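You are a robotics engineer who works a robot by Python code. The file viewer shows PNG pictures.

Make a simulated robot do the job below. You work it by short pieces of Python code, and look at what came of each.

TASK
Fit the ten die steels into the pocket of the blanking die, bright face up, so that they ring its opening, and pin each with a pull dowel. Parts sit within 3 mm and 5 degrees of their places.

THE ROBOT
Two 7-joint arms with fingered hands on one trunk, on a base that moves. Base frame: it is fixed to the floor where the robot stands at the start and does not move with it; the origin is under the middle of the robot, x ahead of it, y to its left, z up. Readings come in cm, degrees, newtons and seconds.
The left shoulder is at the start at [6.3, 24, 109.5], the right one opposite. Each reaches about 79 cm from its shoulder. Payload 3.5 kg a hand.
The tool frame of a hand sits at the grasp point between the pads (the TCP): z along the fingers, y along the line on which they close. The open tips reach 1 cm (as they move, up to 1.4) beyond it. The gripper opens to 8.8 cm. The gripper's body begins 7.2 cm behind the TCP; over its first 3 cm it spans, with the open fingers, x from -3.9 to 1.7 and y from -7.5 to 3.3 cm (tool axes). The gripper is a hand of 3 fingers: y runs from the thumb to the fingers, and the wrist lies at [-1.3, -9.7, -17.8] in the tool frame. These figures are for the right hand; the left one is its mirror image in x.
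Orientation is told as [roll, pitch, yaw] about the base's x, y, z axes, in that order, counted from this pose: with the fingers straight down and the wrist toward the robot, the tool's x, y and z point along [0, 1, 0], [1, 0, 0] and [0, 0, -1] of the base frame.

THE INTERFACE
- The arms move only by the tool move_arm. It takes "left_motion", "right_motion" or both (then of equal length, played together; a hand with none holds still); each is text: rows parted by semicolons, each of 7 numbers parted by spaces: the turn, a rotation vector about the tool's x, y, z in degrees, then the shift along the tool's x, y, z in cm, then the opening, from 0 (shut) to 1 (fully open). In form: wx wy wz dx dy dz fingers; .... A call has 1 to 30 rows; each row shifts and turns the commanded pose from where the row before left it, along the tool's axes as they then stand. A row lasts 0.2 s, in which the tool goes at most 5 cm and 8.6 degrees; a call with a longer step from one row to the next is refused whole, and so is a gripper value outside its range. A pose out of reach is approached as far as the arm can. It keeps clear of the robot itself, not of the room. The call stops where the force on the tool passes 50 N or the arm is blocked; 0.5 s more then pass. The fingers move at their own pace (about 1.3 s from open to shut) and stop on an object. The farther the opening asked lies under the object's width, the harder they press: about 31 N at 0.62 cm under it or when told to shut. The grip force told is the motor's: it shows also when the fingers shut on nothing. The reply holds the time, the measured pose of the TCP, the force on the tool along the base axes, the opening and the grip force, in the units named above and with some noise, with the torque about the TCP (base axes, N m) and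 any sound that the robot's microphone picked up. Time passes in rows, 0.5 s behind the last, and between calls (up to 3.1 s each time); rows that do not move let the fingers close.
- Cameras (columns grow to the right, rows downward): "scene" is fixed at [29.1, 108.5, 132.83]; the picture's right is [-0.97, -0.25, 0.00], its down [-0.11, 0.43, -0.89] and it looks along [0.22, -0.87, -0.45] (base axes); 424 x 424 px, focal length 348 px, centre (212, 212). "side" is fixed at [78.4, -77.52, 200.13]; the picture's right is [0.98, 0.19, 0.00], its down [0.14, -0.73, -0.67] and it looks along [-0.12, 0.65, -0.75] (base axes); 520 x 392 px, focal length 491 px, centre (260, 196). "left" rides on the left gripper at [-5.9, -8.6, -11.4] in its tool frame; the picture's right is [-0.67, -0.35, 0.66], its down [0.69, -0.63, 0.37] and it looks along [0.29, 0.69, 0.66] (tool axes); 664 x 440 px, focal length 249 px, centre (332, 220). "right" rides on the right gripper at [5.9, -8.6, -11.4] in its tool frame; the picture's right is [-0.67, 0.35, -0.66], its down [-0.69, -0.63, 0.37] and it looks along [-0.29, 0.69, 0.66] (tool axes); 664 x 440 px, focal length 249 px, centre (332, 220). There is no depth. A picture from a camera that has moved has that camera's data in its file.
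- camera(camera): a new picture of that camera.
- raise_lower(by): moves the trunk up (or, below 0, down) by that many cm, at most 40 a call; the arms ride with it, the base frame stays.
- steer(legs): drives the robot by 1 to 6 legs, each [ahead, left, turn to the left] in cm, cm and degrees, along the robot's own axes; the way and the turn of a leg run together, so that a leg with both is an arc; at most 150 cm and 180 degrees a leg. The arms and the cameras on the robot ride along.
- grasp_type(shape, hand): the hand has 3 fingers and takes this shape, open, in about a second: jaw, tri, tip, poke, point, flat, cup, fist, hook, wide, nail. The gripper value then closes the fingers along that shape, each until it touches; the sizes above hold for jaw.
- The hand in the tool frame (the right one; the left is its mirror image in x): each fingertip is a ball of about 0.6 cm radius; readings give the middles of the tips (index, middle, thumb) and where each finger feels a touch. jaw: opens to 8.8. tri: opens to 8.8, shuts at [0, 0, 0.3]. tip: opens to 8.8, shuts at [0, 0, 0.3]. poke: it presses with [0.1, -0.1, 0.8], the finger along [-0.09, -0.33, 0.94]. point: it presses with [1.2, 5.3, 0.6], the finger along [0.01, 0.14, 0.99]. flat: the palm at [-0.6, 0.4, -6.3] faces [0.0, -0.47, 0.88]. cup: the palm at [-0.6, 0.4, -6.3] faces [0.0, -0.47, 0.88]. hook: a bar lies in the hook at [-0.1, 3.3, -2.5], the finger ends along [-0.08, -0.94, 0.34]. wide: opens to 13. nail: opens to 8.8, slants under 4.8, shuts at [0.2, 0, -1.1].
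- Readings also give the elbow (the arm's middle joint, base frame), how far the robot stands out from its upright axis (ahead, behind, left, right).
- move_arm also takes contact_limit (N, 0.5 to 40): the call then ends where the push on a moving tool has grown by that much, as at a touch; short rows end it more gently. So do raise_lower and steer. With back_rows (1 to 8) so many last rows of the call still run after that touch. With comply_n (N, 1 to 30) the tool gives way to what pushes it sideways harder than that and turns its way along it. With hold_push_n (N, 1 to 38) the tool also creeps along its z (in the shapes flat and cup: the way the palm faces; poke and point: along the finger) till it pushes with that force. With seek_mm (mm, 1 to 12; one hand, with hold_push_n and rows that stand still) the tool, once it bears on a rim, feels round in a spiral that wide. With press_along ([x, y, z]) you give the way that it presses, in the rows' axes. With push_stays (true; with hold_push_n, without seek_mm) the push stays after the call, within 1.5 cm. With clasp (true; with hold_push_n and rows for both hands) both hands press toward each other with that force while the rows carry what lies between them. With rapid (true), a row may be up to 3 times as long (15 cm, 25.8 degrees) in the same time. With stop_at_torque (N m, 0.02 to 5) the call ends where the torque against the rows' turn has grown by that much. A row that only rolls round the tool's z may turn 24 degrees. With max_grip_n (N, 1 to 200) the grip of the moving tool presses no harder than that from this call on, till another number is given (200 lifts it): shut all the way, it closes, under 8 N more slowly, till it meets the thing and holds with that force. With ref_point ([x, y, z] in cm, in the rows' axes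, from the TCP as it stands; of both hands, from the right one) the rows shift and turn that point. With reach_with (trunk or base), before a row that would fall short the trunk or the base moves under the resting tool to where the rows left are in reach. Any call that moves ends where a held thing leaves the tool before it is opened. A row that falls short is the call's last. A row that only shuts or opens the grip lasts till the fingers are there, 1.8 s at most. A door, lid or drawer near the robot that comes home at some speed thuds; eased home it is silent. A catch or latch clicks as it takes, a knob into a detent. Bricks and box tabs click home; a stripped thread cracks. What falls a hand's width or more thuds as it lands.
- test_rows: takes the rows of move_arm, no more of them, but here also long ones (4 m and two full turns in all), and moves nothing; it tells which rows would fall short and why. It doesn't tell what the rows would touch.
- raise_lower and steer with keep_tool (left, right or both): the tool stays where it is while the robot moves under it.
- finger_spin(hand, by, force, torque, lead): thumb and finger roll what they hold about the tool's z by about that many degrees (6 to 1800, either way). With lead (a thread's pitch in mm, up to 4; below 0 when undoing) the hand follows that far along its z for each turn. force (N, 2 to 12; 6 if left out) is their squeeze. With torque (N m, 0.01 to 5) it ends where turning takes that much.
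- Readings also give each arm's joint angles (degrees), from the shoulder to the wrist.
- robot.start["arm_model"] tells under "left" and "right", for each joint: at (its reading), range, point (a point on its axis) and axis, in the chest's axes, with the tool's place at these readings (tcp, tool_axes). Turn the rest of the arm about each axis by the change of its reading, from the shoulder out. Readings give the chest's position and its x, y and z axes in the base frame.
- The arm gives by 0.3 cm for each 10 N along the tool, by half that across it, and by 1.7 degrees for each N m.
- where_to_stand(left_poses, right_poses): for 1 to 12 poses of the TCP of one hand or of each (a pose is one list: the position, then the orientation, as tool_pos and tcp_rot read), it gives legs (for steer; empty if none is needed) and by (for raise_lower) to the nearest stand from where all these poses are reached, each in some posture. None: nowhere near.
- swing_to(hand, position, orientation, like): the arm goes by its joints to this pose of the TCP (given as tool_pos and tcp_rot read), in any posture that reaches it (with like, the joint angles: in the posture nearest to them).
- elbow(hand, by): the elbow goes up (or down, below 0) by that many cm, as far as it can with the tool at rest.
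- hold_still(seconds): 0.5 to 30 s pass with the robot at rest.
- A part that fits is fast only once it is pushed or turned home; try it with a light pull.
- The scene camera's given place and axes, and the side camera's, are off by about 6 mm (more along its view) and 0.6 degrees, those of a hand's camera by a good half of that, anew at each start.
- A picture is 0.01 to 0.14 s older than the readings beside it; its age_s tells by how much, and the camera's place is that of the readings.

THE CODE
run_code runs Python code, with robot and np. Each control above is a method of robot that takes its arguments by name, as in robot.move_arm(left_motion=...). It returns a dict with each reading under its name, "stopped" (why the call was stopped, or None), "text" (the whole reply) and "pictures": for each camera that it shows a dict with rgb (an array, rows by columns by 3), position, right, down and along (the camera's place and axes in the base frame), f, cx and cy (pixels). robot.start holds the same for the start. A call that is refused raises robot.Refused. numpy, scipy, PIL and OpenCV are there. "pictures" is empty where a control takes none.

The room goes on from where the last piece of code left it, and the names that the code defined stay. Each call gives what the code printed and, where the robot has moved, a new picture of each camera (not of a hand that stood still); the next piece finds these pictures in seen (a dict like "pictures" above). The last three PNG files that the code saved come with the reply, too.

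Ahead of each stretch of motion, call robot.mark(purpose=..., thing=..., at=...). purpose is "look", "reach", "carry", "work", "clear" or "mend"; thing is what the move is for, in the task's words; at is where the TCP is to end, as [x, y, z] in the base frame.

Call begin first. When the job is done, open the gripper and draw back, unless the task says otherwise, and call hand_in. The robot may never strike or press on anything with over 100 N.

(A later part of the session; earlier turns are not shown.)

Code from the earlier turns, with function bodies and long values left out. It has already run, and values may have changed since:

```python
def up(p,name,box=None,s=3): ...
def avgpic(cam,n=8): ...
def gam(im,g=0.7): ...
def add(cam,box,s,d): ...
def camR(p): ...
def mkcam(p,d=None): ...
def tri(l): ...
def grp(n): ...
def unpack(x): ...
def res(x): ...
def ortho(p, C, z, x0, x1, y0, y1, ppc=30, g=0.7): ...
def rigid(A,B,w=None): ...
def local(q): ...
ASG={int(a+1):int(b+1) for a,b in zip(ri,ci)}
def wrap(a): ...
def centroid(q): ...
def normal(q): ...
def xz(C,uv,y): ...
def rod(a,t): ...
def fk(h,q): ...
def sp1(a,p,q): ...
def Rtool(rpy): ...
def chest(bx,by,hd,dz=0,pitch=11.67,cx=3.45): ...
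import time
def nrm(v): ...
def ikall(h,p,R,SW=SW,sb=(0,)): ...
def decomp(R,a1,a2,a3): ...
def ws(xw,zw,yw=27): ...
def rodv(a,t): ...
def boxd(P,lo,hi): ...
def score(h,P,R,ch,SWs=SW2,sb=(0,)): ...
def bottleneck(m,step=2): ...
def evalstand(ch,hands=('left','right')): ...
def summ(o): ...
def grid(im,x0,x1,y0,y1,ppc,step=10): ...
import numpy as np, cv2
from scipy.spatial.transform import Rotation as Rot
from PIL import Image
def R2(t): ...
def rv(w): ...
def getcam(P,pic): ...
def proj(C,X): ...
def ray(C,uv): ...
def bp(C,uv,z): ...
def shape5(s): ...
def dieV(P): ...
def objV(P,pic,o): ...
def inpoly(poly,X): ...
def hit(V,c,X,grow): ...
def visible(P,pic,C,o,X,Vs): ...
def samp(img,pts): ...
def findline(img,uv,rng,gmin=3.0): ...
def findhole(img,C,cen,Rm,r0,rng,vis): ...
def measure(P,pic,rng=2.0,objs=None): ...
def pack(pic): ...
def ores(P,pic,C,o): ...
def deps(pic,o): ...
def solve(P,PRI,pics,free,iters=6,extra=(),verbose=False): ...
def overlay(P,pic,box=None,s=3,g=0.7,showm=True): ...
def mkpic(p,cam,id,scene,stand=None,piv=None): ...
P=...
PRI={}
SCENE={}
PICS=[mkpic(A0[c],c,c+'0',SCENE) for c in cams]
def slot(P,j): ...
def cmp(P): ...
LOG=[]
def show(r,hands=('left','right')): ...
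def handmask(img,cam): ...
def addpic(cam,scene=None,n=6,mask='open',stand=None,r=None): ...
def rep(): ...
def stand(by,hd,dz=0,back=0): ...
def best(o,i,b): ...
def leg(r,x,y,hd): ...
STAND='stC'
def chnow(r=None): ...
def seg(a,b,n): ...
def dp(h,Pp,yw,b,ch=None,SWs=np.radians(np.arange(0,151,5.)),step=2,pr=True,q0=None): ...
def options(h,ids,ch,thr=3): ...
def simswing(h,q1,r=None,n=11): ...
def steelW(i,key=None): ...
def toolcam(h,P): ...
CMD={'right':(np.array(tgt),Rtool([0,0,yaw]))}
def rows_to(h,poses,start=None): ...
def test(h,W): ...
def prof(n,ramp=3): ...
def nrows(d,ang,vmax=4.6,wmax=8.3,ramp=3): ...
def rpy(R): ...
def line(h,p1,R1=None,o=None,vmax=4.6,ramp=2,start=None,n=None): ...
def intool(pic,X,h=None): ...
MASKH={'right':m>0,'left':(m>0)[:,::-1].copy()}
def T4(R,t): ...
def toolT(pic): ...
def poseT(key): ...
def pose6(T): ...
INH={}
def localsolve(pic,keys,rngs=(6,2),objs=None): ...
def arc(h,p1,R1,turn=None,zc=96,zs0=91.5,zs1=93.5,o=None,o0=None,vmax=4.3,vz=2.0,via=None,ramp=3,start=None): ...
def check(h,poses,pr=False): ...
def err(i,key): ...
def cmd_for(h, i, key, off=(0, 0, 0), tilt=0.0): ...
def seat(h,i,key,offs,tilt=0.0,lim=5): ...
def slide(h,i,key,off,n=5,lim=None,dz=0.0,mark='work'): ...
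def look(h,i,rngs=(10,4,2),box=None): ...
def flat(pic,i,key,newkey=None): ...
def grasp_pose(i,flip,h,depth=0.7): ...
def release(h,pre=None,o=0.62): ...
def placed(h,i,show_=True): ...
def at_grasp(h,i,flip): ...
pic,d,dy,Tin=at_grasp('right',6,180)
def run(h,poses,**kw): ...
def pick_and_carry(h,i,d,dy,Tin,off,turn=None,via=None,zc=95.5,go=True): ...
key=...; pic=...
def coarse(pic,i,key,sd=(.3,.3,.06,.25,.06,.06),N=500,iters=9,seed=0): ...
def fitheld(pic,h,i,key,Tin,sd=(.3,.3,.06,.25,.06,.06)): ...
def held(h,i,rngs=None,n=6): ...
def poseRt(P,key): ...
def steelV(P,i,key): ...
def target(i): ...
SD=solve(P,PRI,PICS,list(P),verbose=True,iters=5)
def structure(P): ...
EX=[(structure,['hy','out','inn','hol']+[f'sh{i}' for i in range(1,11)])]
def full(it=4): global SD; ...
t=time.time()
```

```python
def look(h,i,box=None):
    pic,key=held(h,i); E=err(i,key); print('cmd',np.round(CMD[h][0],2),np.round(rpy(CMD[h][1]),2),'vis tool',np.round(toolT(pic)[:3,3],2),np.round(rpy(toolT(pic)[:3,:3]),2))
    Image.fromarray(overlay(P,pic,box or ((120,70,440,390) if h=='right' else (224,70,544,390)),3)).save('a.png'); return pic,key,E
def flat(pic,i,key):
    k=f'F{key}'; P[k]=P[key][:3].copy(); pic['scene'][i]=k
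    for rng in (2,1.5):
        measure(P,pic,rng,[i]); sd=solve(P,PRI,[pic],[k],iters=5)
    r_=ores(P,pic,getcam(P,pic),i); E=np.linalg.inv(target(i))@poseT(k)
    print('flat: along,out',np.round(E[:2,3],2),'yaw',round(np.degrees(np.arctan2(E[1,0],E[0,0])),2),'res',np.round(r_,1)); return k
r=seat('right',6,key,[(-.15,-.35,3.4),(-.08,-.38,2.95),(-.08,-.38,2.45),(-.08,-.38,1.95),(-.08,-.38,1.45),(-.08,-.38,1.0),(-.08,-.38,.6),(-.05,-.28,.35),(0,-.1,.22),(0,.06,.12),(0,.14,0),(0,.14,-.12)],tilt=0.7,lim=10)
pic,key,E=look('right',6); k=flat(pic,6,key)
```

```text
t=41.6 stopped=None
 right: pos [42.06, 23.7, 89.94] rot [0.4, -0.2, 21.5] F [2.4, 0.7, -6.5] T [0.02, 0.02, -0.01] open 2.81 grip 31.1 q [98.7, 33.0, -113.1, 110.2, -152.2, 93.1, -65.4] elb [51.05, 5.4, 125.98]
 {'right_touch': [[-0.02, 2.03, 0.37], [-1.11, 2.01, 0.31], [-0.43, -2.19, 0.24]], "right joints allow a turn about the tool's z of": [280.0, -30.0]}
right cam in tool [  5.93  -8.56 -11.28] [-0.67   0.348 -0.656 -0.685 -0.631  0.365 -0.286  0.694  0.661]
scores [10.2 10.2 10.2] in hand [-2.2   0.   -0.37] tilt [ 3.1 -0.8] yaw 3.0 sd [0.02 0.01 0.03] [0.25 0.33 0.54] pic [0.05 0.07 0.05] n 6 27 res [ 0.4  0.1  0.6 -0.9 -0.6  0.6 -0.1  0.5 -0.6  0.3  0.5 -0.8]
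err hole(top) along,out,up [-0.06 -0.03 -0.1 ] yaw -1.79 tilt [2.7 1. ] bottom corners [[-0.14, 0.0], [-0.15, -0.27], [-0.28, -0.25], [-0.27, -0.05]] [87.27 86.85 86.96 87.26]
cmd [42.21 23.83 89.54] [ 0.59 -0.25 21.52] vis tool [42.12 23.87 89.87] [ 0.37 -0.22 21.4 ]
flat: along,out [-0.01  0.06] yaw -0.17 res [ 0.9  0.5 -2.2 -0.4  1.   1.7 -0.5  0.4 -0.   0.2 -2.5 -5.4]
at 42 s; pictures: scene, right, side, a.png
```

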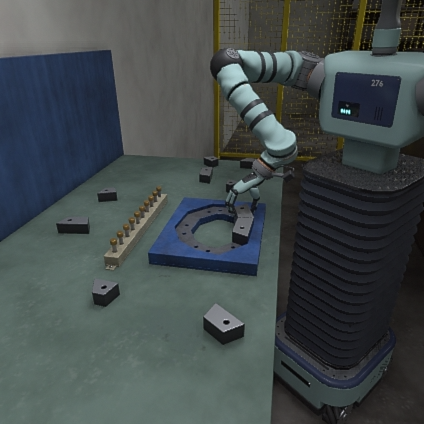

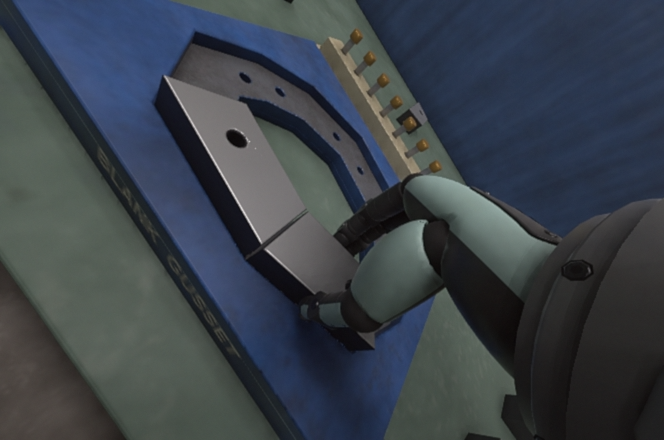

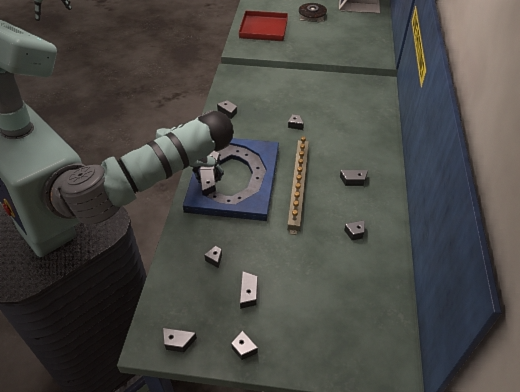

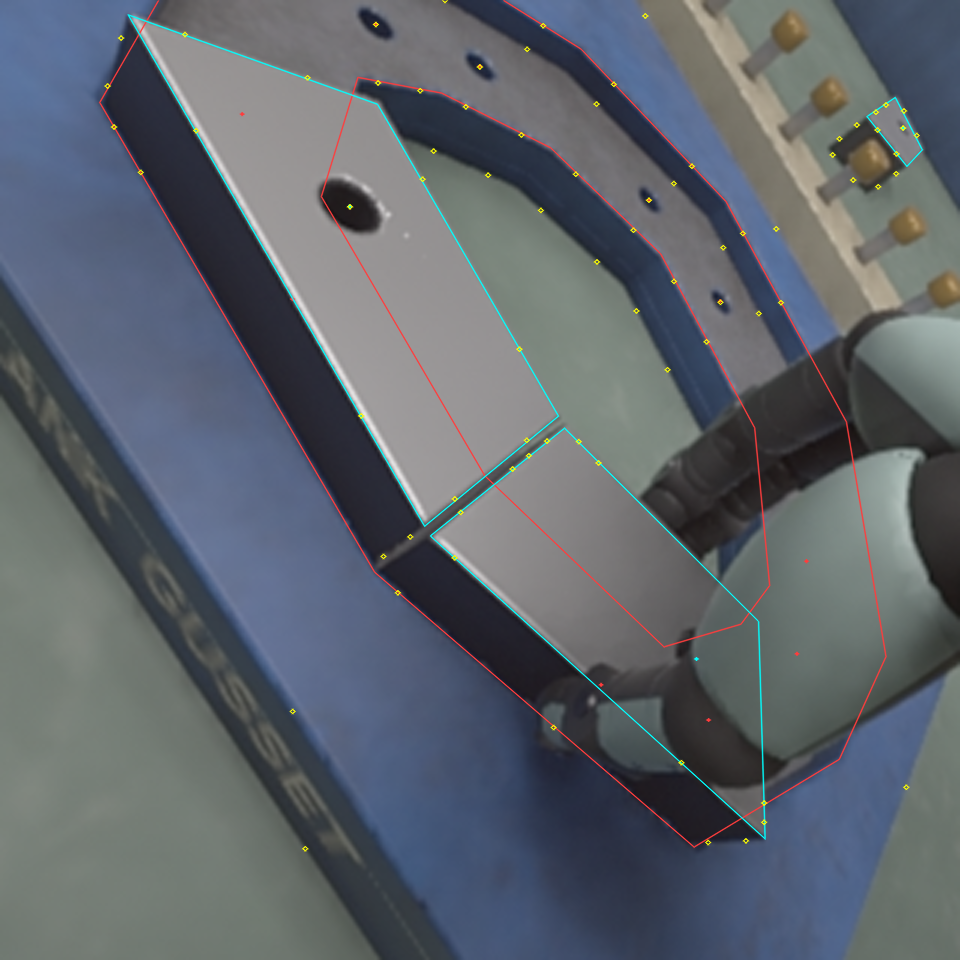

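```python
n_=target(6)[:3,1]
r=release('right',[n_*0.05+[0,0,-0.1],n_*0.08+[0,0,-0.17]])
P['F6']=P[k].copy(); SCENE[6]='F6'; pic['scene'][6]='F6'
pic=placed('right',6)
p,R=CMD['right']; p1=p+[1.5,-2,12]
path=arc('right',p1,Rtool([0,0,rpy(R)[2]+10]),zc=p1[2],zs0=92.5,vz=3)
robot.mark(purpose='clear',thing='die steel',at=p1.tolist())
if check('right',path): r=run('right',path)
pic=placed('right',6,False); Image.fromarray(overlay(P,pic,(100,80,420,400),3)).save('b.png')
full(); err(5,'F5'); err(6,'F6')
```

```text
t=43.4 stopped=None
 right: pos [41.89, 23.71, 89.63] rot [0.3, -0.1, 21.6] F [0.5, -0.2, -0.6] T [-0.04, 0.06, 0.0] open 5.49 grip 0.2 q [98.3, 32.4, -113.2, 109.8, -152.4, 93.1, -65.2] elb [51.36, 5.33, 125.74]
 {"right joints allow a turn about the tool's z of": [280.0, -30.0]}
right cam in tool [  5.83  -8.54 -11.21] [-0.671  0.347 -0.656 -0.684 -0.631  0.366 -0.287  0.694  0.66 ]
placed 6 along,out [-0.03  0.05] yaw -0.16 [ 1.   0.6 -3.2 -1.1  0.3  2.   1.5  2.6  0.7  0.6  0.3  0.4 -2.  -4.7]
6 rows: every row is in reach
t=45.2 stopped=None
 right: pos [43.36, 21.7, 101.48] rot [0.0, 0.0, 31.4] F [-0.7, 0.2, -0.1] T [0.02, 0.01, -0.04] open 5.45 grip 0.2 q [113.5, 48.5, -110.3, 124.5, -143.1, 89.6, -78.1] elb [53.31, -0.78, 135.47]
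 {"right joints allow a turn about the tool's z of": [300.0, -70.0]}
right cam in tool [  6.03  -8.56 -11.49] [-0.668  0.348 -0.658 -0.687 -0.628  0.365 -0.286  0.696  0.659]
placed 6 along,out [0.04 0.06] yaw -0.18 [ 1.2  0.7 -0.2  1.   1.1  0.8  0.3 -0.1 -0.1 -0.5  0.2  1.3 -0.6 -0.1]
n 2436 med 0.52 >3: 0.034 step 0.0061
z [85.018 87.129 88.224  3.061  0.131  0.027] hy [2.133 2.088 0.052 2.031 2.044] struct rms 0.64
err hole(top) along,out,up [0.12 0.02 0.  ] yaw -0.19 tilt [0. 0.] bottom corners [[0.12, 0.04], [0.12, 0.0], [0.11, 0.01], [0.11, 0.03]] [87.26 87.26 87.26 87.26]
err hole(top) along,out,up [0.01 0.07 0.  ] yaw -0.19 tilt [0. 0.] bottom corners [[0.02, 0.08], [0.02, 0.05], [0.01, 0.05], [0.01, 0.07]] [87.26 87.26 87.26 87.26]
at 45 s; pictures: scene, right, side, a.png, b.png
```

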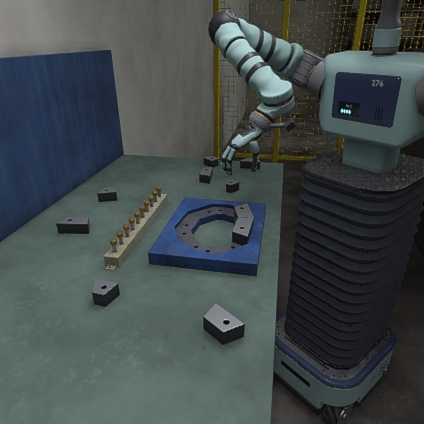

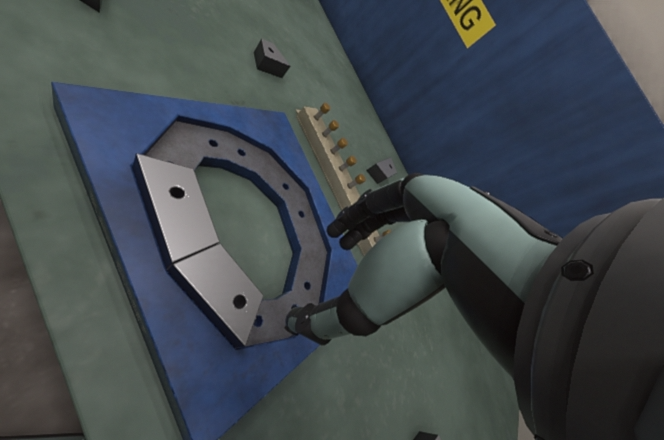

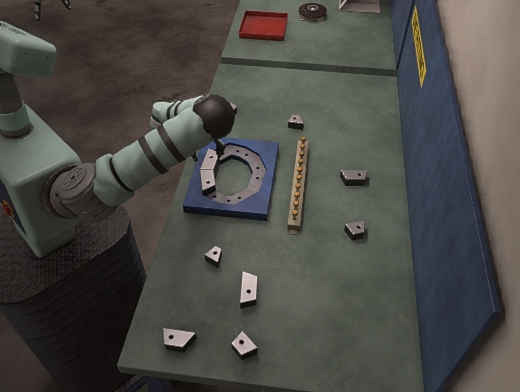

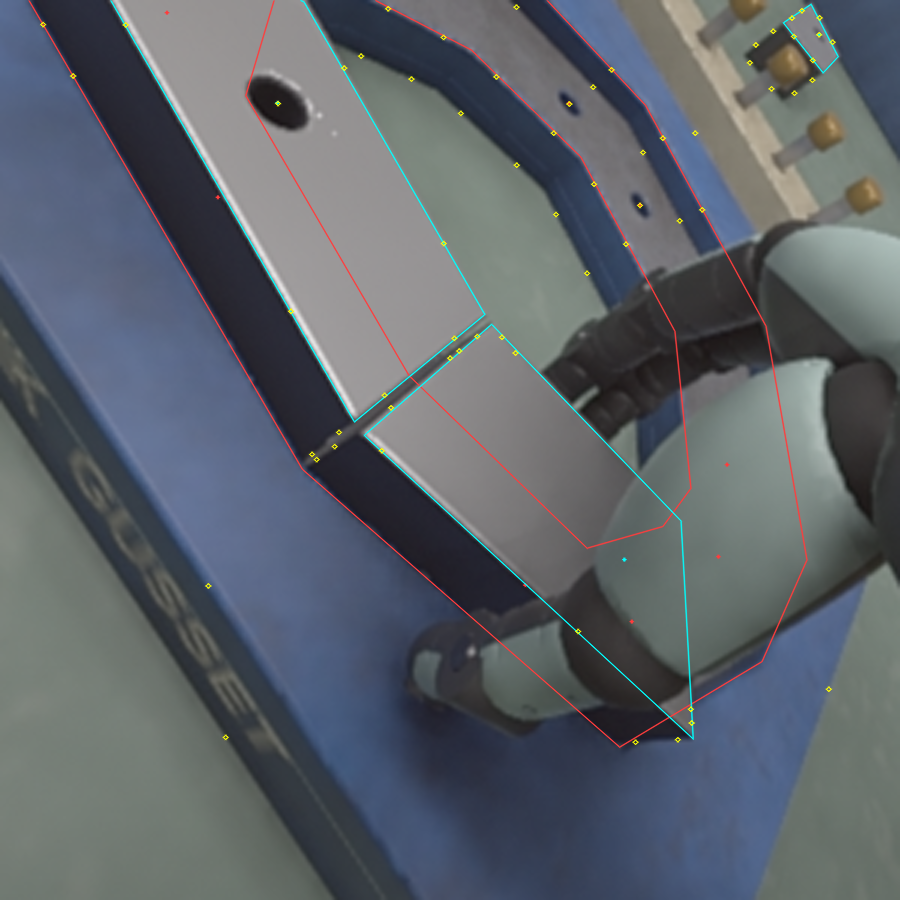

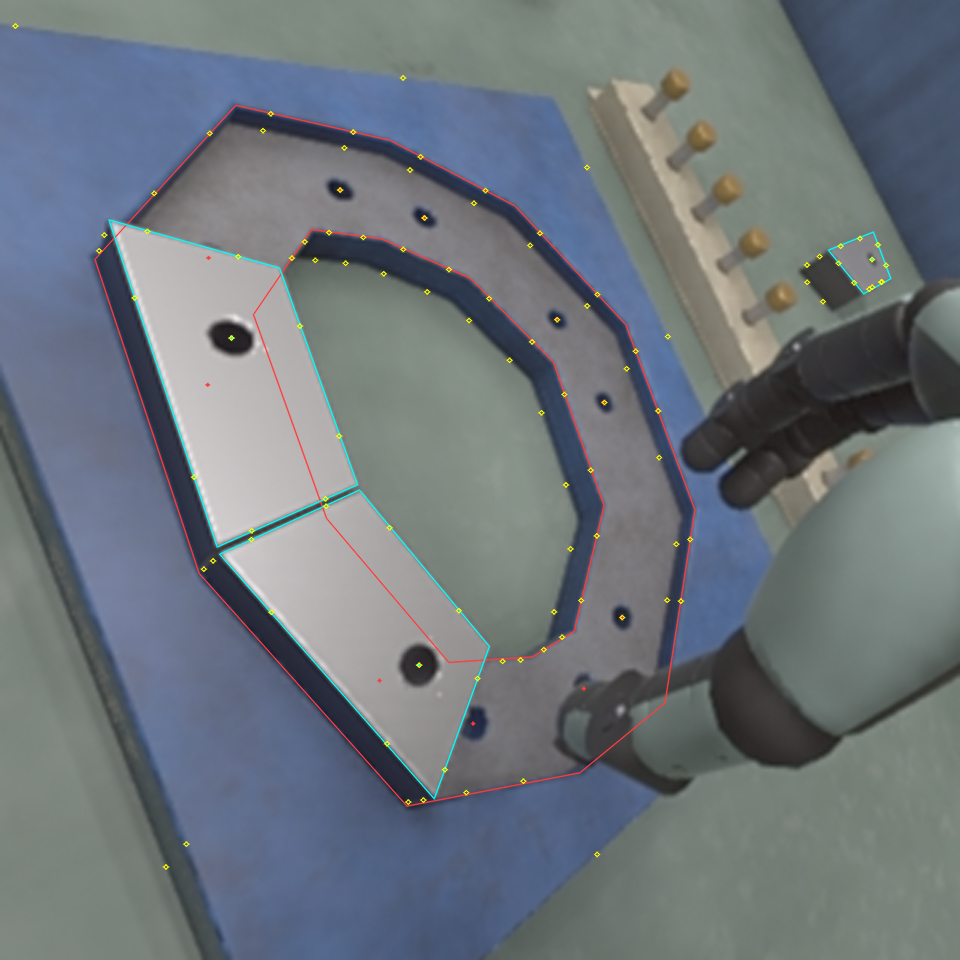

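```python
CEN={i:(centroid(steelV(P,i,f'T{i}')[:4,:2])[0],np.degrees(P[f'T{i}'][2])+90,centroid(slot(P,ASG[i])[0])[0],np.degrees(slot(P,ASG[i])[1])+90) for i in range(1,11)}
def taskW(i,f,dd):
    c,a,c2,b=CEN[i]; a=wrap(a+f); n=max(7,int(abs(dd)/14))
    return np.vstack([[*c,87.4,a],seg([*c,95.5,a],[*c2,95.5,a+dd],n),[*c2,89.6,a+dd]])
def taskopts(i):
    c,a,c2,b=CEN[i]; d=wrap(b-a); return [(i,f,dd) for f in (0,180) for dd in ([d] if abs(d)<130 else [d,d-360*np.sign(d)])]
def transW(Wa,Wb,long=False):
    a,b=Wa[-1],Wb[0]; d=wrap(b[3]-a[3]); d=d-360*np.sign(d) if long else d
    return np.vstack([a,seg([a[0],a[1],95,a[3]],[b[0],b[1],95,a[3]+d],max(6,int(abs(d)/14))),b]),d
def chain(h,ids,ch,b=1,thr=6):
    good=[]
    for i in ids:
        g=[]
        for o in taskopts(i):
            W=taskW(*o); Q,m,sw=dp(h,W[:,:3],W[:,3],b,ch,pr=False)
            if m.min()>thr: g.append((o,W,m.min()))
        if not g: return []
        good.append(g)
    out=[]
    def rec(k,W,desc,turn):
        if k==len(ids):
            Q,m,sw=dp(h,W[:,:3],W[:,3],b,ch,pr=False); out.append((round(m.min()),round(turn),desc,W)); return
        for o,Wk,mk in good[k]:
            if k==0: rec(1,Wk,[(o[0],round(Wk[0,3]),round(o[2]))],abs(o[2])); continue
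            for lg in (False,True):
                T,d=transW(W,Wk,lg)
                if abs(d)>300: continue
                if dp(h,T[:,:3],T[:,3],b,ch,pr=False)[1].min()>thr: rec(k+1,np.vstack([W,T[1:-1],Wk]),desc+[round(d),(o[0],round(Wk[0,3]),round(o[2]))],turn+abs(d)+abs(o[2]))
    rec(0,None,[],0); return sorted(out,key=lambda a:-a[0])
t=time.time()
for hd in (-90,-82,-75,-68):
    for by in (36,39,42,45,48):
        bx,ch=stand(by,hd); o=chain('left',(4,8,3),ch)
        s7=max(dp('left',W[:,:3],W[:,3],1,ch,pr=False)[1].min() for W in [taskW(*q) for q in taskopts(7)])
        print(hd,by,round(bx,1),'S7',round(s7),[a[:3] for a in o[:2]])
print(time.time()-t)
```

```text
-90 36 12.9 S7 18 []
-90 39 12.7 S7 20 []
-90 42 12.5 S7 23 [(11, 582, [(4, -65, -225), -2, (8, 68, 26), 187, (3, -79, -143)])]
-90 45 12.4 S7 26 [(17, 582, [(4, -65, -225), -2, (8, 68, 26), 187, (3, -79, -143)])]
-90 48 12.2 S7 7 [(24, 582, [(4, -65, -225), -2, (8, 68, 26), 187, (3, -79, -143)])]
-82 36 12.5 S7 21 []
-82 39 12.4 S7 23 [(12, 582, [(4, -65, -225), -2, (8, 68, 26), 187, (3, -79, -143)])]
-82 42 12.2 S7 25 [(18, 582, [(4, -65, -225), -2, (8, 68, 26), 187, (3, -79, -143)])]
-82 45 12.0 S7 0 [(24, 582, [(4, -65, -225), -2, (8, 68, 26), 187, (3, -79, -143)])]
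-82 48 11.9 S7 -99 []
-75 36 11.3 S7 23 [(12, 582, [(4, -65, -225), -2, (8, 68, 26), 187, (3, -79, -143)])]
-75 39 11.1 S7 25 [(18, 582, [(4, -65, -225), -2, (8, 68, 26), 187, (3, -79, -143)])]
-75 42 11.0 S7 -99 [(24, 582, [(4, -65, -225), -2, (8, 68, 26), 187, (3, -79, -143)])]
-75 45 10.8 S7 -99 []
-75 48 10.6 S7 -99 []
-68 36 9.6 S7 25 [(19, 582, [(4, -65, -225), -2, (8, 68, 26), 187, (3, -79, -143)])]
-68 39 9.4 S7 -99 [(10, 582, [(4, -65, -225), -2, (8, 68, 26), 187, (3, -79, -143)])]
-68 42 9.2 S7 -99 []
-68 45 9.1 S7 -99 []
-68 48 8.9 S7 -99 []
5.321690082550049
at 45 s; pictures: none, as the robot has not moved
```

```python
def simdrive(r,L,n=12):
    bx,by,h0=r['robot x, y, heading']; out=[]
    for s in np.linspace(0,1,n):
        th=np.radians(L[2])*s; d=np.array(L[:2])*s
        if abs(th)>1e-6: d=R2(th/2)@d*np.sin(th/2)/(th/2)
        q=np.array([bx,by])+R2(np.radians(h0))@d; hd=h0+L[2]*s; a=np.radians(hd-3.1); c,s_=abs(np.cos(a)),abs(np.sin(a))
        out.append((round(q[0],1),round(q[1],1),round(hd),round(33.4-0.054*q[1]-q[0]-(19.3*c+16*s_),1)))
    print([tuple(map(float,o)) for o in out])
L=leg(LOG[-1],10.7,41,-75); print(L); simdrive(LOG[-1],L)
o=chain('left',(4,8,3),chest(10.7,41,-75,11.4,4.4,-0.4)); W=o[0][3]; Qs,ms,sw=dp('left',W[:,:3],W[:,3],1,chest(10.7,41,-75,11.4,4.4,-0.4))
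robot.mark(purpose='reach',thing='die steel at the far side of the bench',at=[88.9,14.4,87.4])
r=show(robot.steer(legs=[L])); print(r['robot x, y, heading'],r['chest position'],r['chest axes'])
```

```text
[-8.05, 59.55, -129.2]
[(8.4, -7.1, 54.0, 0.8), (3.9, -4.0, 42.0, 4.6), (0.1, -0.1, 31.0, 8.8), (-2.8, 4.5, 19.0, 13.1), (-4.8, 9.6, 7.0, 17.3), (-5.6, 14.9, -5.0, 17.0), (-5.4, 20.4, -16.0, 14.2), (-4.0, 25.7, -28.0, 11.2), (-1.6, 30.6, -40.0, 8.3), (1.8, 34.9, -52.0, 5.5), (5.9, 38.4, -63.0, 3.0), (10.7, 41.0, -75.0, 0.9)]
[89. 15. 87.] -65 sw 90 m 27 [ 28.  73. -32.  42. -84.  47. 133.] elb [ 64.  40. 113.] (20, 150)
[89. 15. 96.] -65 sw 90 m 31 [ 25.  83. -27.  53. -90.  54. 141.] elb [ 65.  43. 118.] (25, 150)
[86. 15. 96.] -80 sw 90 m 40 [ 21.  83. -23.  55. -83.  59. 122.] elb [ 65.  44. 118.] (20, 145)
[83. 15. 96.] -95 sw 90 m 42 [ 20.  84. -22.  57. -79.  67. 105.] elb [ 65.  44. 118.] (20, 145)
[80. 15. 96.] -110 sw 90 m 43 [ 20.  84. -22.  58. -78.  76.  89.] elb [ 65.  44. 118.] (25, 145)
[77. 16. 96.] -125 sw 90 m 45 [ 22.  83. -24.  60. -79.  85.  74.] elb [ 65.  44. 118.] (30, 145)
[75. 16. 96.] -140 sw 90 m 47 [ 24.  83. -26.  62. -82.  94.  61.] elb [ 65.  43. 118.] (35, 145)
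[72. 16. 96.] -155 sw 90 m 50 [ 27.  83. -29.  65. -87. 103.  50.] elb [ 65.  43. 118.] (40, 140)
[69. 17. 96.] -170 sw 90 m 54 [ 30.  82. -32.  70. -92. 110.  39.] elb [ 65.  42. 118.] (45, 140)
[66. 17. 96.] -185 sw 90 m 47 [ 33.  81. -35.  75. -98. 117.  28.] elb [ 65.  41. 118.] (55, 140)
[63. 17. 96.] -200 sw 95 m 46 [ 40.  83. -46.  82. -99. 118.  20.] elb [ 65.  40. 119.] (65, 140)
[60. 17. 96.] -215 sw 95 m 41 [  44.   82.  -50.   88. -105.  123.   12.] elb [ 65.  39. 119.] (70, 135)
[57. 18. 96.] -230 sw 95 m 37 [  48.   80.  -54.   95. -111.  127.    5.] elb [ 65.  37. 120.] (75, 135)
[54. 18. 96.] -245 sw 100 m 39 [  59.   80.  -68.  102. -111.  125.    0.] elb [ 64.  35. 121.] (80, 135)
[51. 18. 96.] -260 sw 100 m 35 [  64.   77.  -72.  109. -117.  128.   -5.] elb [ 64.  33. 121.] (85, 140)
[49. 19. 96.] -275 sw 100 m 28 [  68.   73.  -76.  116. -123.  131.  -10.] elb [ 63.  31. 121.] (90, 140)
[46. 19. 96.] -290 sw 100 m 22 [  72.   68.  -80.  122. -129.  134.  -15.] elb [ 62.  28. 121.] (90, 145)
[46. 19. 90.] -290 sw 100 m 27 [  66.   64.  -83.  117. -132.  127.  -12.] elb [ 61.  28. 118.] (85, 145)
[46. 19. 95.] -290 sw 100 m 23 [  71.   68.  -80.  121. -129.  133.  -15.] elb [ 62.  28. 121.] (90, 145)
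[47. 15. 95.] -290 sw 105 m 33 [  79.   65.  -88.  111. -124.  129.  -19.] elb [ 60.  26. 123.] (90, 145)
[48. 10. 95.] -291 sw 105 m 31 [  81.   60.  -88.  100. -127.  133.  -28.] elb [ 59.  24. 123.] (95, 150)
[49.  6. 95.] -291 sw 105 m 28 [  82.   55.  -88.   88. -131.  136.  -38.] elb [ 57.  21. 122.] (95, 150)
[50.  2. 95.] -291 sw 110 m 30 [  86.   48.  -94.   74. -128.  134.  -45.] elb [ 54.  19. 123.] (95, 150)
[51. -2. 95.] -292 sw 110 m 25 [  86.   40.  -93.   56. -134.  139.  -58.] elb [ 51.  16. 121.] (100, 150)
[51. -2. 87.] 68 sw 110 m 30 [  79.   32.  -94.   45. -131.  128.  -55.] elb [ 49.  16. 116.] (95, 150)
[51. -2. 96.] 68 sw 110 m 25 [  87.   40.  -93.   56. -134.  139.  -59.] elb [ 51.  16. 122.] (100, 150)
[51.  1. 96.] 73 sw 110 m 28 [  86.   47.  -94.   69. -128.  136.  -47.] elb [ 54.  18. 123.] (95, 150)
[50.  5. 96.] 77 sw 110 m 32 [  86.   53.  -94.   79. -122.  132.  -36.] elb [ 56.  21. 123.] (95, 150)
[50.  8. 96.] 81 sw 105 m 30 [  81.   59.  -87.   88. -124.  134.  -29.] elb [ 59.  23. 122.] (90, 150)
[50. 11. 96.] 86 sw 105 m 34 [  79.   65.  -86.   97. -119.  130.  -19.] elb [ 60.  26. 123.] (90, 145)
[50. 15. 96.] 90 sw 100 m 32 [  70.   70.  -77.  104. -122.  132.  -14.] elb [ 62.  29. 121.] (90, 145)
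[50. 18. 96.] 94 sw 100 m 32 [  66.   75.  -74.  112. -118.  128.   -6.] elb [ 63.  32. 121.] (85, 140)
[50. 18. 90.] 94 sw 95 m 35 [  54.   69.  -68.  107. -128.  129.   -7.] elb [ 63.  32. 116.] (80, 145)
[50. 18. 95.] 94 sw 95 m 29 [  59.   73.  -66.  111. -125.  135.   -9.] elb [ 63.  32. 119.] (85, 140)
[53. 20. 95.] 110 sw 95 m 33 [  51.   79.  -58.  108. -119.  131.   -2.] elb [ 64.  36. 119.] (80, 135)
[56. 21. 95.] 125 sw 95 m 37 [  40.   83.  -48.  104. -113.  127.    5.] elb [ 65.  40. 119.] (80, 135)
[59. 22. 95.] 141 sw 95 m 41 [  27.   86.  -35.   99. -107.  123.   12.] elb [ 65.  43. 119.] (75, 130)
[62. 24. 95.] 156 sw 95 m 46 [  14.   88.  -22.   94. -101.  118.   19.] elb [ 65.  46. 119.] (70, 130)
[65. 25. 95.] 172 sw 90 m 46 [   0.   85.   -5.   89. -102.  118.   25.] elb [ 64.  49. 118.] (60, 130)
[68. 27. 95.] 188 sw 85 m 47 [  -9.   81.    7.   84. -102.  117.   33.] elb [ 64.  51. 116.] (55, 130)
[72. 28. 95.] 203 sw 80 m 50 [ -14.   77.   16.   79. -103.  114.   42.] elb [ 63.  53. 115.] (45, 130)
[75. 30. 95.] 219 sw 75 m 49 [ -17.   74.   24.   75. -103.  111.   52.] elb [ 62.  55. 114.] (40, 125)
[78. 31. 95.] 234 sw 70 m 47 [ -19.   70.   31.   72. -105.  106.   63.] elb [ 61.  56. 113.] (35, 130)
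[81. 33. 95.] 250 sw 65 m 46 [ -20.   68.   37.   69. -108.  101.   74.] elb [ 61.  56. 112.] (30, 130)
[84. 34. 95.] 265 sw 65 m 44 [ -22.   67.   39.   67. -106.   91.   88.] elb [ 61.  57. 112.] (25, 130)
[87. 36. 95.] 281 sw 65 m 43 [ -23.   67.   41.   65. -107.   82.  103.] elb [ 60.  58. 112.] (20, 135)
[87. 36. 87.] -79 sw 65 m 42 [ -17.   63.   32.   57. -105.   76.   97.] elb [ 60.  56. 109.] (20, 150)
[87. 36. 96.] -79 sw 65 m 43 [ -23.   67.   41.   65. -107.   83.  103.] elb [ 60.  58. 113.] (25, 130)
[83. 34. 96.] -95 sw 65 m 43 [ -23.   67.   40.   69. -107.   91.   89.] elb [ 60.  58. 112.] (25, 125)
[80. 33. 96.] -111 sw 65 m 45 [ -21.   67.   38.   73. -108.  100.   77.] elb [ 60.  57. 112.] (30, 125)
[76. 31. 96.] -127 sw 70 m 45 [ -21.   69.   33.   77. -105.  105.   66.] elb [ 61.  57. 113.] (35, 125)
[72. 29. 96.] -142 sw 75 m 46 [ -20.   73.   26.   82. -102.  109.   56.] elb [ 62.  56. 114.] (40, 120)
[69. 28. 96.] -158 sw 80 m 49 [ -17.   77.   19.   87. -101.  111.   48.] elb [ 63.  54. 115.] (45, 120)
[65. 26. 96.] -174 sw 85 m 51 [-10.  81.   8.  92. -99. 113.  40.] elb [ 64.  52. 117.] (55, 120)
[61. 24. 96.] -190 sw 90 m 47 [  1.  85.  -6.  97. -98. 114.  34.] elb [ 64.  49. 118.] (60, 125)
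[58. 23. 96.] -206 sw 90 m 42 [  15.   84.  -20.  102. -103.  118.   27.] elb [ 65.  46. 118.] (65, 130)
[54. 21. 96.] -222 sw 90 m 37 [  30.   82.  -35.  107. -108.  123.   21.] elb [ 65.  42. 118.] (70, 130)
[54. 21. 90.] -222 sw 90 m 42 [  28.   77.  -39.  102. -112.  117.   21.] elb [ 64.  41. 115.] (65, 140)
t=51.5 stopped=None
 left: pos [63.28, 19.03, 127.73] rot [0.0, -0.1, -76.3] F [0.1, 0.1, 1.0] T [0.03, -0.01, 0.0] open 8.78 grip 0.0 q [-17.7, 96.4, 64.9, 108.2, 136.8, -114.7, 58.8] elb [64.43, 51.09, 127.09]
 right: pos [10.51, -3.85, 101.57] rot [-0.2, -0.1, -99.2] F [0.0, 0.2, 0.0] T [0.01, 0.01, -0.03] open 5.45 grip 0.1 q [113.5, 48.4, -110.3, 124.5, -143.1, 89.6, -78.1] elb [-13.62, 3.03, 135.66]
 {'cut short': 'leg 1'}
[11.7, 41.39, -76.4] [11.5, 41.99, 121.5] [[0.2347, -0.9692, -0.0743], [0.9719, 0.2355, -0.0015], [0.019, -0.0718, 0.9972]]
at 52 s; pictures: scene, right, left, side
```

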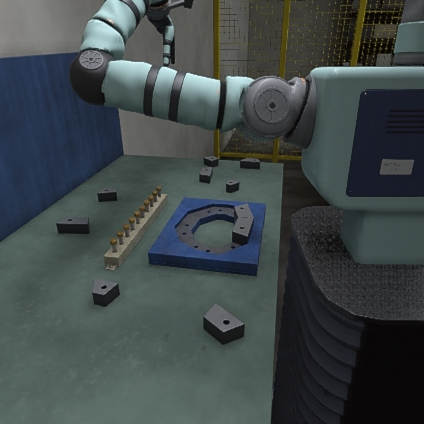

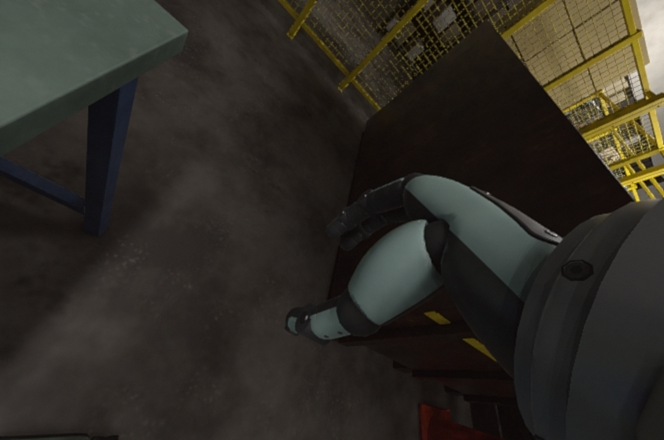

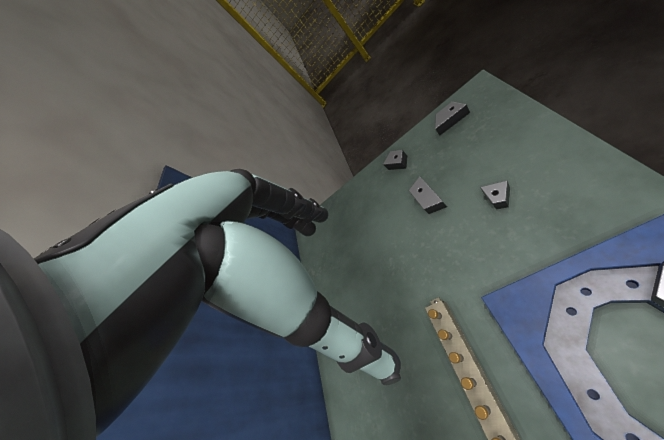

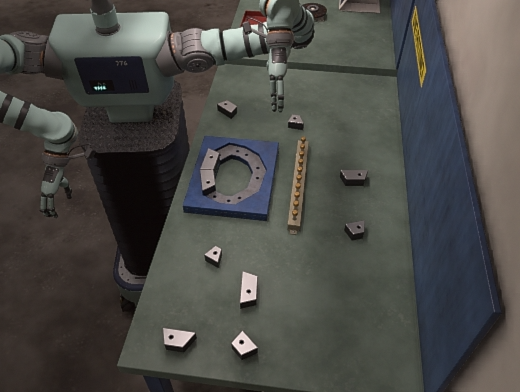

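```python
print(LOG[-1]['text'])
P['stB']=np.zeros(3); PRI['stB']=(np.zeros(3),np.array([.3,.3,np.radians(.3)])); STAND='stB'
CMD['right']=None
pl=addpic('left',stand=STAND)
for rng in (5,1.5):
    measure(P,pl,rng); solve(P,PRI,[pl],['stB','pic_'+pl['id']])
full(); rep(); print(P['stB'],P['stC'])
a=avgpic('scene',6); b=avgpic('side',6)
up(gam(a['rgbf'],.5),'a.png',(230,170,424,424),4); up(gam(b['rgbf'],.5),'b.png',(60,60,240,320),4)
```

```text
time: 51.5
left_tool_pos: [63.28, 19.03, 127.73]
left_tcp_rot: [0.0, -0.1, -76.3]
left_ft_force: [0.1, 0.1, 1.0]
left_wrist_torque: [0.03, -0.01, 0.0]
left_opening: 8.78
left_grip_force: 0.0
left_shape: jaw
left_fingertips: [[-0.41, 4.93, 0.12], [0.89, 5.05, 0.26], [0.03, -4.97, 0.08]]
left_joint angles: [-17.7, 96.4, 64.9, 108.2, 136.8, -114.7, 58.8]
left_elbow: [64.43, 51.09, 127.09]
right_tool_pos: [10.51, -3.85, 101.57]
right_tcp_rot: [-0.2, -0.1, -99.2]
right_ft_force: [0.0, 0.2, 0.0]
right_wrist_torque: [0.01, 0.01, -0.03]
right_opening: 5.45
right_grip_force: 0.1
right_shape: jaw
right_fingertips: [[0.5, 3.29, 0.32], [-0.91, 3.41, 0.28], [-0.06, -3.54, 0.16]]
right_joint angles: [113.5, 48.4, -110.3, 124.5, -143.1, 89.6, -78.1]
right_elbow: [-13.62, 3.03, 135.66]
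trunk travel left (down, up): [-29.1, 16.4]
robot x, y, heading: [11.7, 41.39, -76.4]
stands out: [49.1, 24.3, 60.4, 39.8]
chest position: [11.5, 41.99, 121.5]
chest axes: [[0.2347, -0.9692, -0.0743], [0.9719, 0.2355, -0.0015], [0.019, -0.0718, 0.9972]]
cut short: leg 1
left cam in tool [ -5.79  -8.65 -11.41] [-0.668 -0.35   0.657  0.687 -0.628  0.365  0.285  0.695  0.66 ]
n 2522 med 0.53 >3: 0.036 step 0.0082
z [85.005 87.12  88.217  3.061  0.132  0.027] hy [2.129 2.083 0.054 2.031 2.045] struct rms 0.65
[85.   87.12 88.22  3.06  0.13  0.03]
scene [ 0.16 -0.24 -0.42] [-0.11 -0.15  0.33] [0.13 0.11 0.11]
side [-0.18 -0.39  0.34] [-0.01 -0.11 -0.02] [0.12 0.13 0.12]
left [-0.07 -0.15  1.13] [ 0.05  0.49 -0.06] [0.1  0.07 0.1 ]
right [-0.11 -0.02 -0.12] [0.61 0.25 0.17] [0.08 0.05 0.08]
pic_right17 [ 0.    0.   -0.05] [ 0.05  0.22 -0.03]
pic_right18 [-0.01  0.04 -0.05] [0.08 0.07 0.03]
pic_right21 [0.05 0.07 0.04] [-0.02 -0.01  0.01]
pic_right22 [-0.07  0.11  0.08] [ 0.04 -0.03  0.02]
pic_right23 [ 0.   -0.07 -0.04] [-0.03  0.03 -0.02]
pic_left24 [-0.    0.    0.03] [0.12 0.07 0.01]
[-0.15274137  0.04459194  0.00145609] [-0.00136744  0.08695637 -0.00154084]
at 52 s; pictures: a.png, b.png
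```

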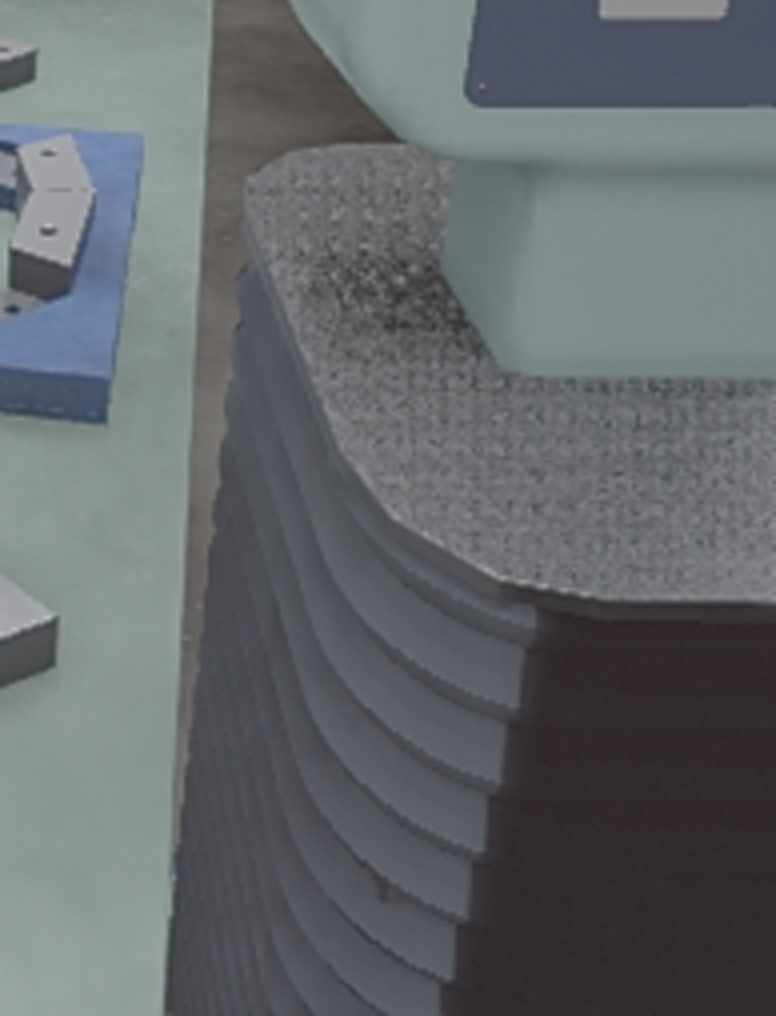

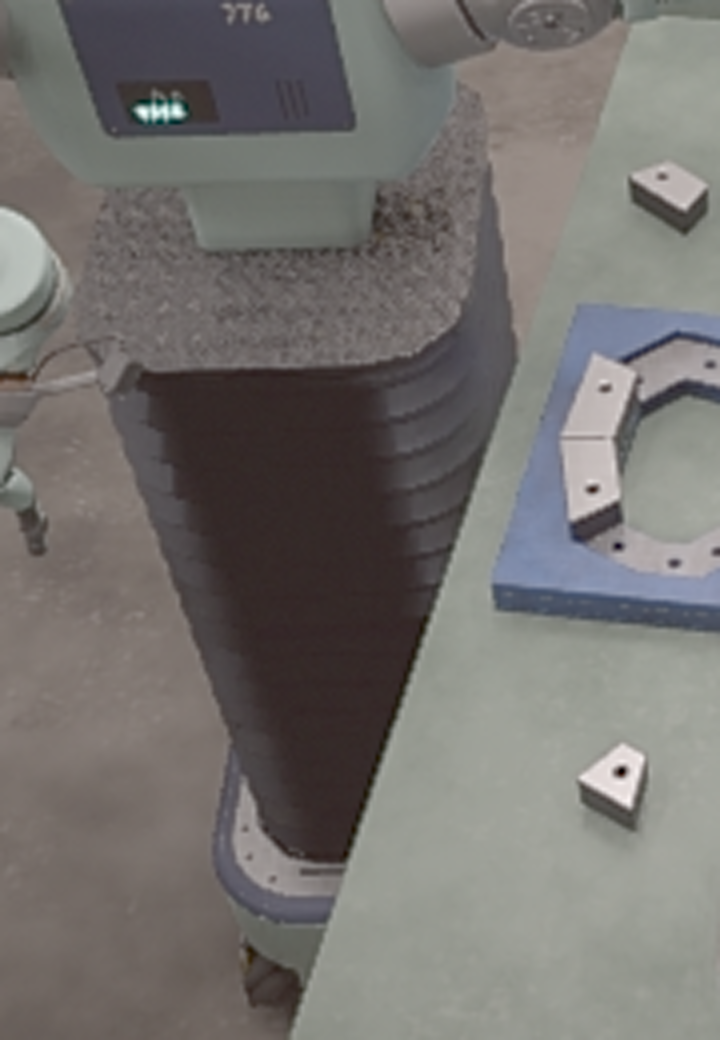

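```python
o=chain('left',(4,8,3),chnow()); print([a[:3] for a in o]); W=o[0][3]; Qs,ms,sw=dp('left',W[:,:3],W[:,3],1,pr=False)
simswing('left',Qs[1]); print(np.round(Qs[1]))
pg,Rg=grasp_pose(4,180,'left'); print(pg,rpy(Rg))
```

```text
[(22, 582, [(4, -65, -225), -2, (8, 68, 26), 187, (3, -79, -143)])]
0.0 tcp [ 63.  19. 128.] wr [ 62.  29. 146.] elb [ 65.  51. 127.] z [ 0. -0. -1.]
0.1 tcp [ 70.  15. 128.] wr [ 66.  28. 143.] elb [ 65.  51. 126.] z [-0.02 -0.26 -0.97]
0.2 tcp [ 78.  12. 130.] wr [ 69.  27. 141.] elb [ 65.  50. 125.] z [ 0.09 -0.49 -0.87]
0.3 tcp [ 85.  11. 131.] wr [ 73.  26. 138.] elb [ 65.  50. 124.] z [ 0.27 -0.65 -0.71]
0.4 tcp [ 89.  10. 132.] wr [ 76.  25. 134.] elb [ 65.  49. 123.] z [ 0.41 -0.74 -0.54]
0.5 tcp [ 91.   9. 132.] wr [ 78.  24. 131.] elb [ 66.  48. 122.] z [ 0.45 -0.79 -0.4 ]
0.6 tcp [ 91.   7. 129.] wr [ 81.  24. 127.] elb [ 66.  48. 121.] z [ 0.4  -0.83 -0.38]
0.7 tcp [ 90.   5. 123.] wr [ 82.  23. 123.] elb [ 66.  47. 120.] z [ 0.28 -0.82 -0.5 ]
0.8 tcp [ 89.   5. 114.] wr [ 84.  23. 120.] elb [ 66.  46. 119.] z [ 0.17 -0.68 -0.71]
0.9 tcp [ 88.   8. 104.] wr [ 85.  24. 116.] elb [ 66.  45. 119.] z [ 0.07 -0.39 -0.92]
1.0 tcp [89. 15. 95.] wr [ 86.  24. 113.] elb [ 66.  44. 118.] z [-0.  0. -1.]
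[ 19.  83. -21.  57. -93.  53. 145.]
[88.93015664 14.30838581 87.36640721] [  0.           0.         -65.44048366]
at 52 s; pictures: none, as the robot has not moved
```

```python
tgt=[round(pg[0],2),round(pg[1],2),95.0]; yaw=round(rpy(Rg)[2],1)
robot.mark(purpose='reach',thing='die steel',at=pg.tolist())
r=show(robot.swing_to(hand='left',position=tgt,orientation=[0,0,yaw],like=[25,84,-28,56,-88,52,140]),('left',))
CMD['left']=(np.array(tgt),Rtool([0,0,yaw]))
pl=addpic('left',stand=STAND)
for rng in (7,2):
    measure(P,pl,rng); solve(P,PRI,[pl],['pic_'+pl['id'],'cam_left'],iters=3)
full(); rep(); print(P['stB'])
im=overlay(P,pl,(234,110,634,400),3)
Ct=toolcam('left',P); th=np.linspace(0,6.3,40)
for t_ in LOG[-1]['left_fingertips']:
    d=nrm(np.array(t_)-Ct['c']); a=nrm(np.cross(d,[0,0,1])); b=np.cross(d,a)
    uv=(proj(Ct,np.array(t_)+0.6*(np.cos(th)[:,None]*a+np.sin(th)[:,None]*b))-[234,110])*3
    cv2.polylines(im,[uv.round().astype(np.int32)],True,(0,255,0),1)
Image.fromarray(im).save('a.png')
def testW(h,W):
    Wd=[W[0]]
    for w in W[1:]:
        Wd.append(np.array(w))
    r=robot.test_rows(**{h+'_motion':rows_to(h,[(w[:3],Rtool([0,0,w[3]]),1) for w in Wd])}); print(r['text'].split('\n')[0])
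testW('left',W[:18]); testW('left',np.vstack([W[0],W[1:17:3],W[17:19],W[23:26],W[31:35]]))
```

```text
t=55.6 stopped=None
 left: pos [88.94, 14.17, 94.89] rot [-0.3, 0.0, -65.6] F [0.8, 0.4, 0.3] T [-0.01, -0.02, -0.02] open 8.8 grip 0.1 q [21.8, 85.0, -28.4, 55.8, -86.2, 49.9, 144.4] elb [65.7, 43.42, 118.57]
left cam in tool [ -5.72  -8.49 -11.41] [-0.669 -0.349  0.656  0.685 -0.631  0.364  0.287  0.693  0.661]
n 2538 med 0.53 >3: 0.036 step 0.0114
z [85.011 87.126 88.222  3.062  0.13   0.027] hy [2.128 2.084 0.053 2.031 2.045] struct rms 0.65
[85.01 87.13 88.22  3.06  0.13  0.03]
scene [ 0.18 -0.25 -0.41] [-0.11 -0.15  0.33] [0.13 0.11 0.11]
side [-0.16 -0.42  0.33] [-0.02 -0.11 -0.02] [0.12 0.12 0.12]
left [-0.04 -0.13  1.14] [ 0.06  0.47 -0.05] [0.1  0.07 0.1 ]
right [-0.11 -0.02 -0.12] [0.62 0.26 0.17] [0.08 0.05 0.08]
pic_right18 [-0.02  0.04 -0.06] [0.08 0.06 0.03]
pic_right21 [0.05 0.07 0.04] [-0.02 -0.01  0.01]
pic_right22 [-0.07  0.11  0.07] [ 0.04 -0.03  0.02]
pic_right23 [ 0.   -0.07 -0.04] [-0.03  0.03 -0.02]
pic_left24 [ 0.04 -0.02  0.05] [0.12 0.02 0.01]
pic_left25 [-0.04  0.02 -0.04] [-0.01 -0.02 -0.03]
[-0.23088944  0.07037079  0.00127788]
every row is in reach
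every row is in reach
at 56 s; pictures: scene, left, side, a.png
```

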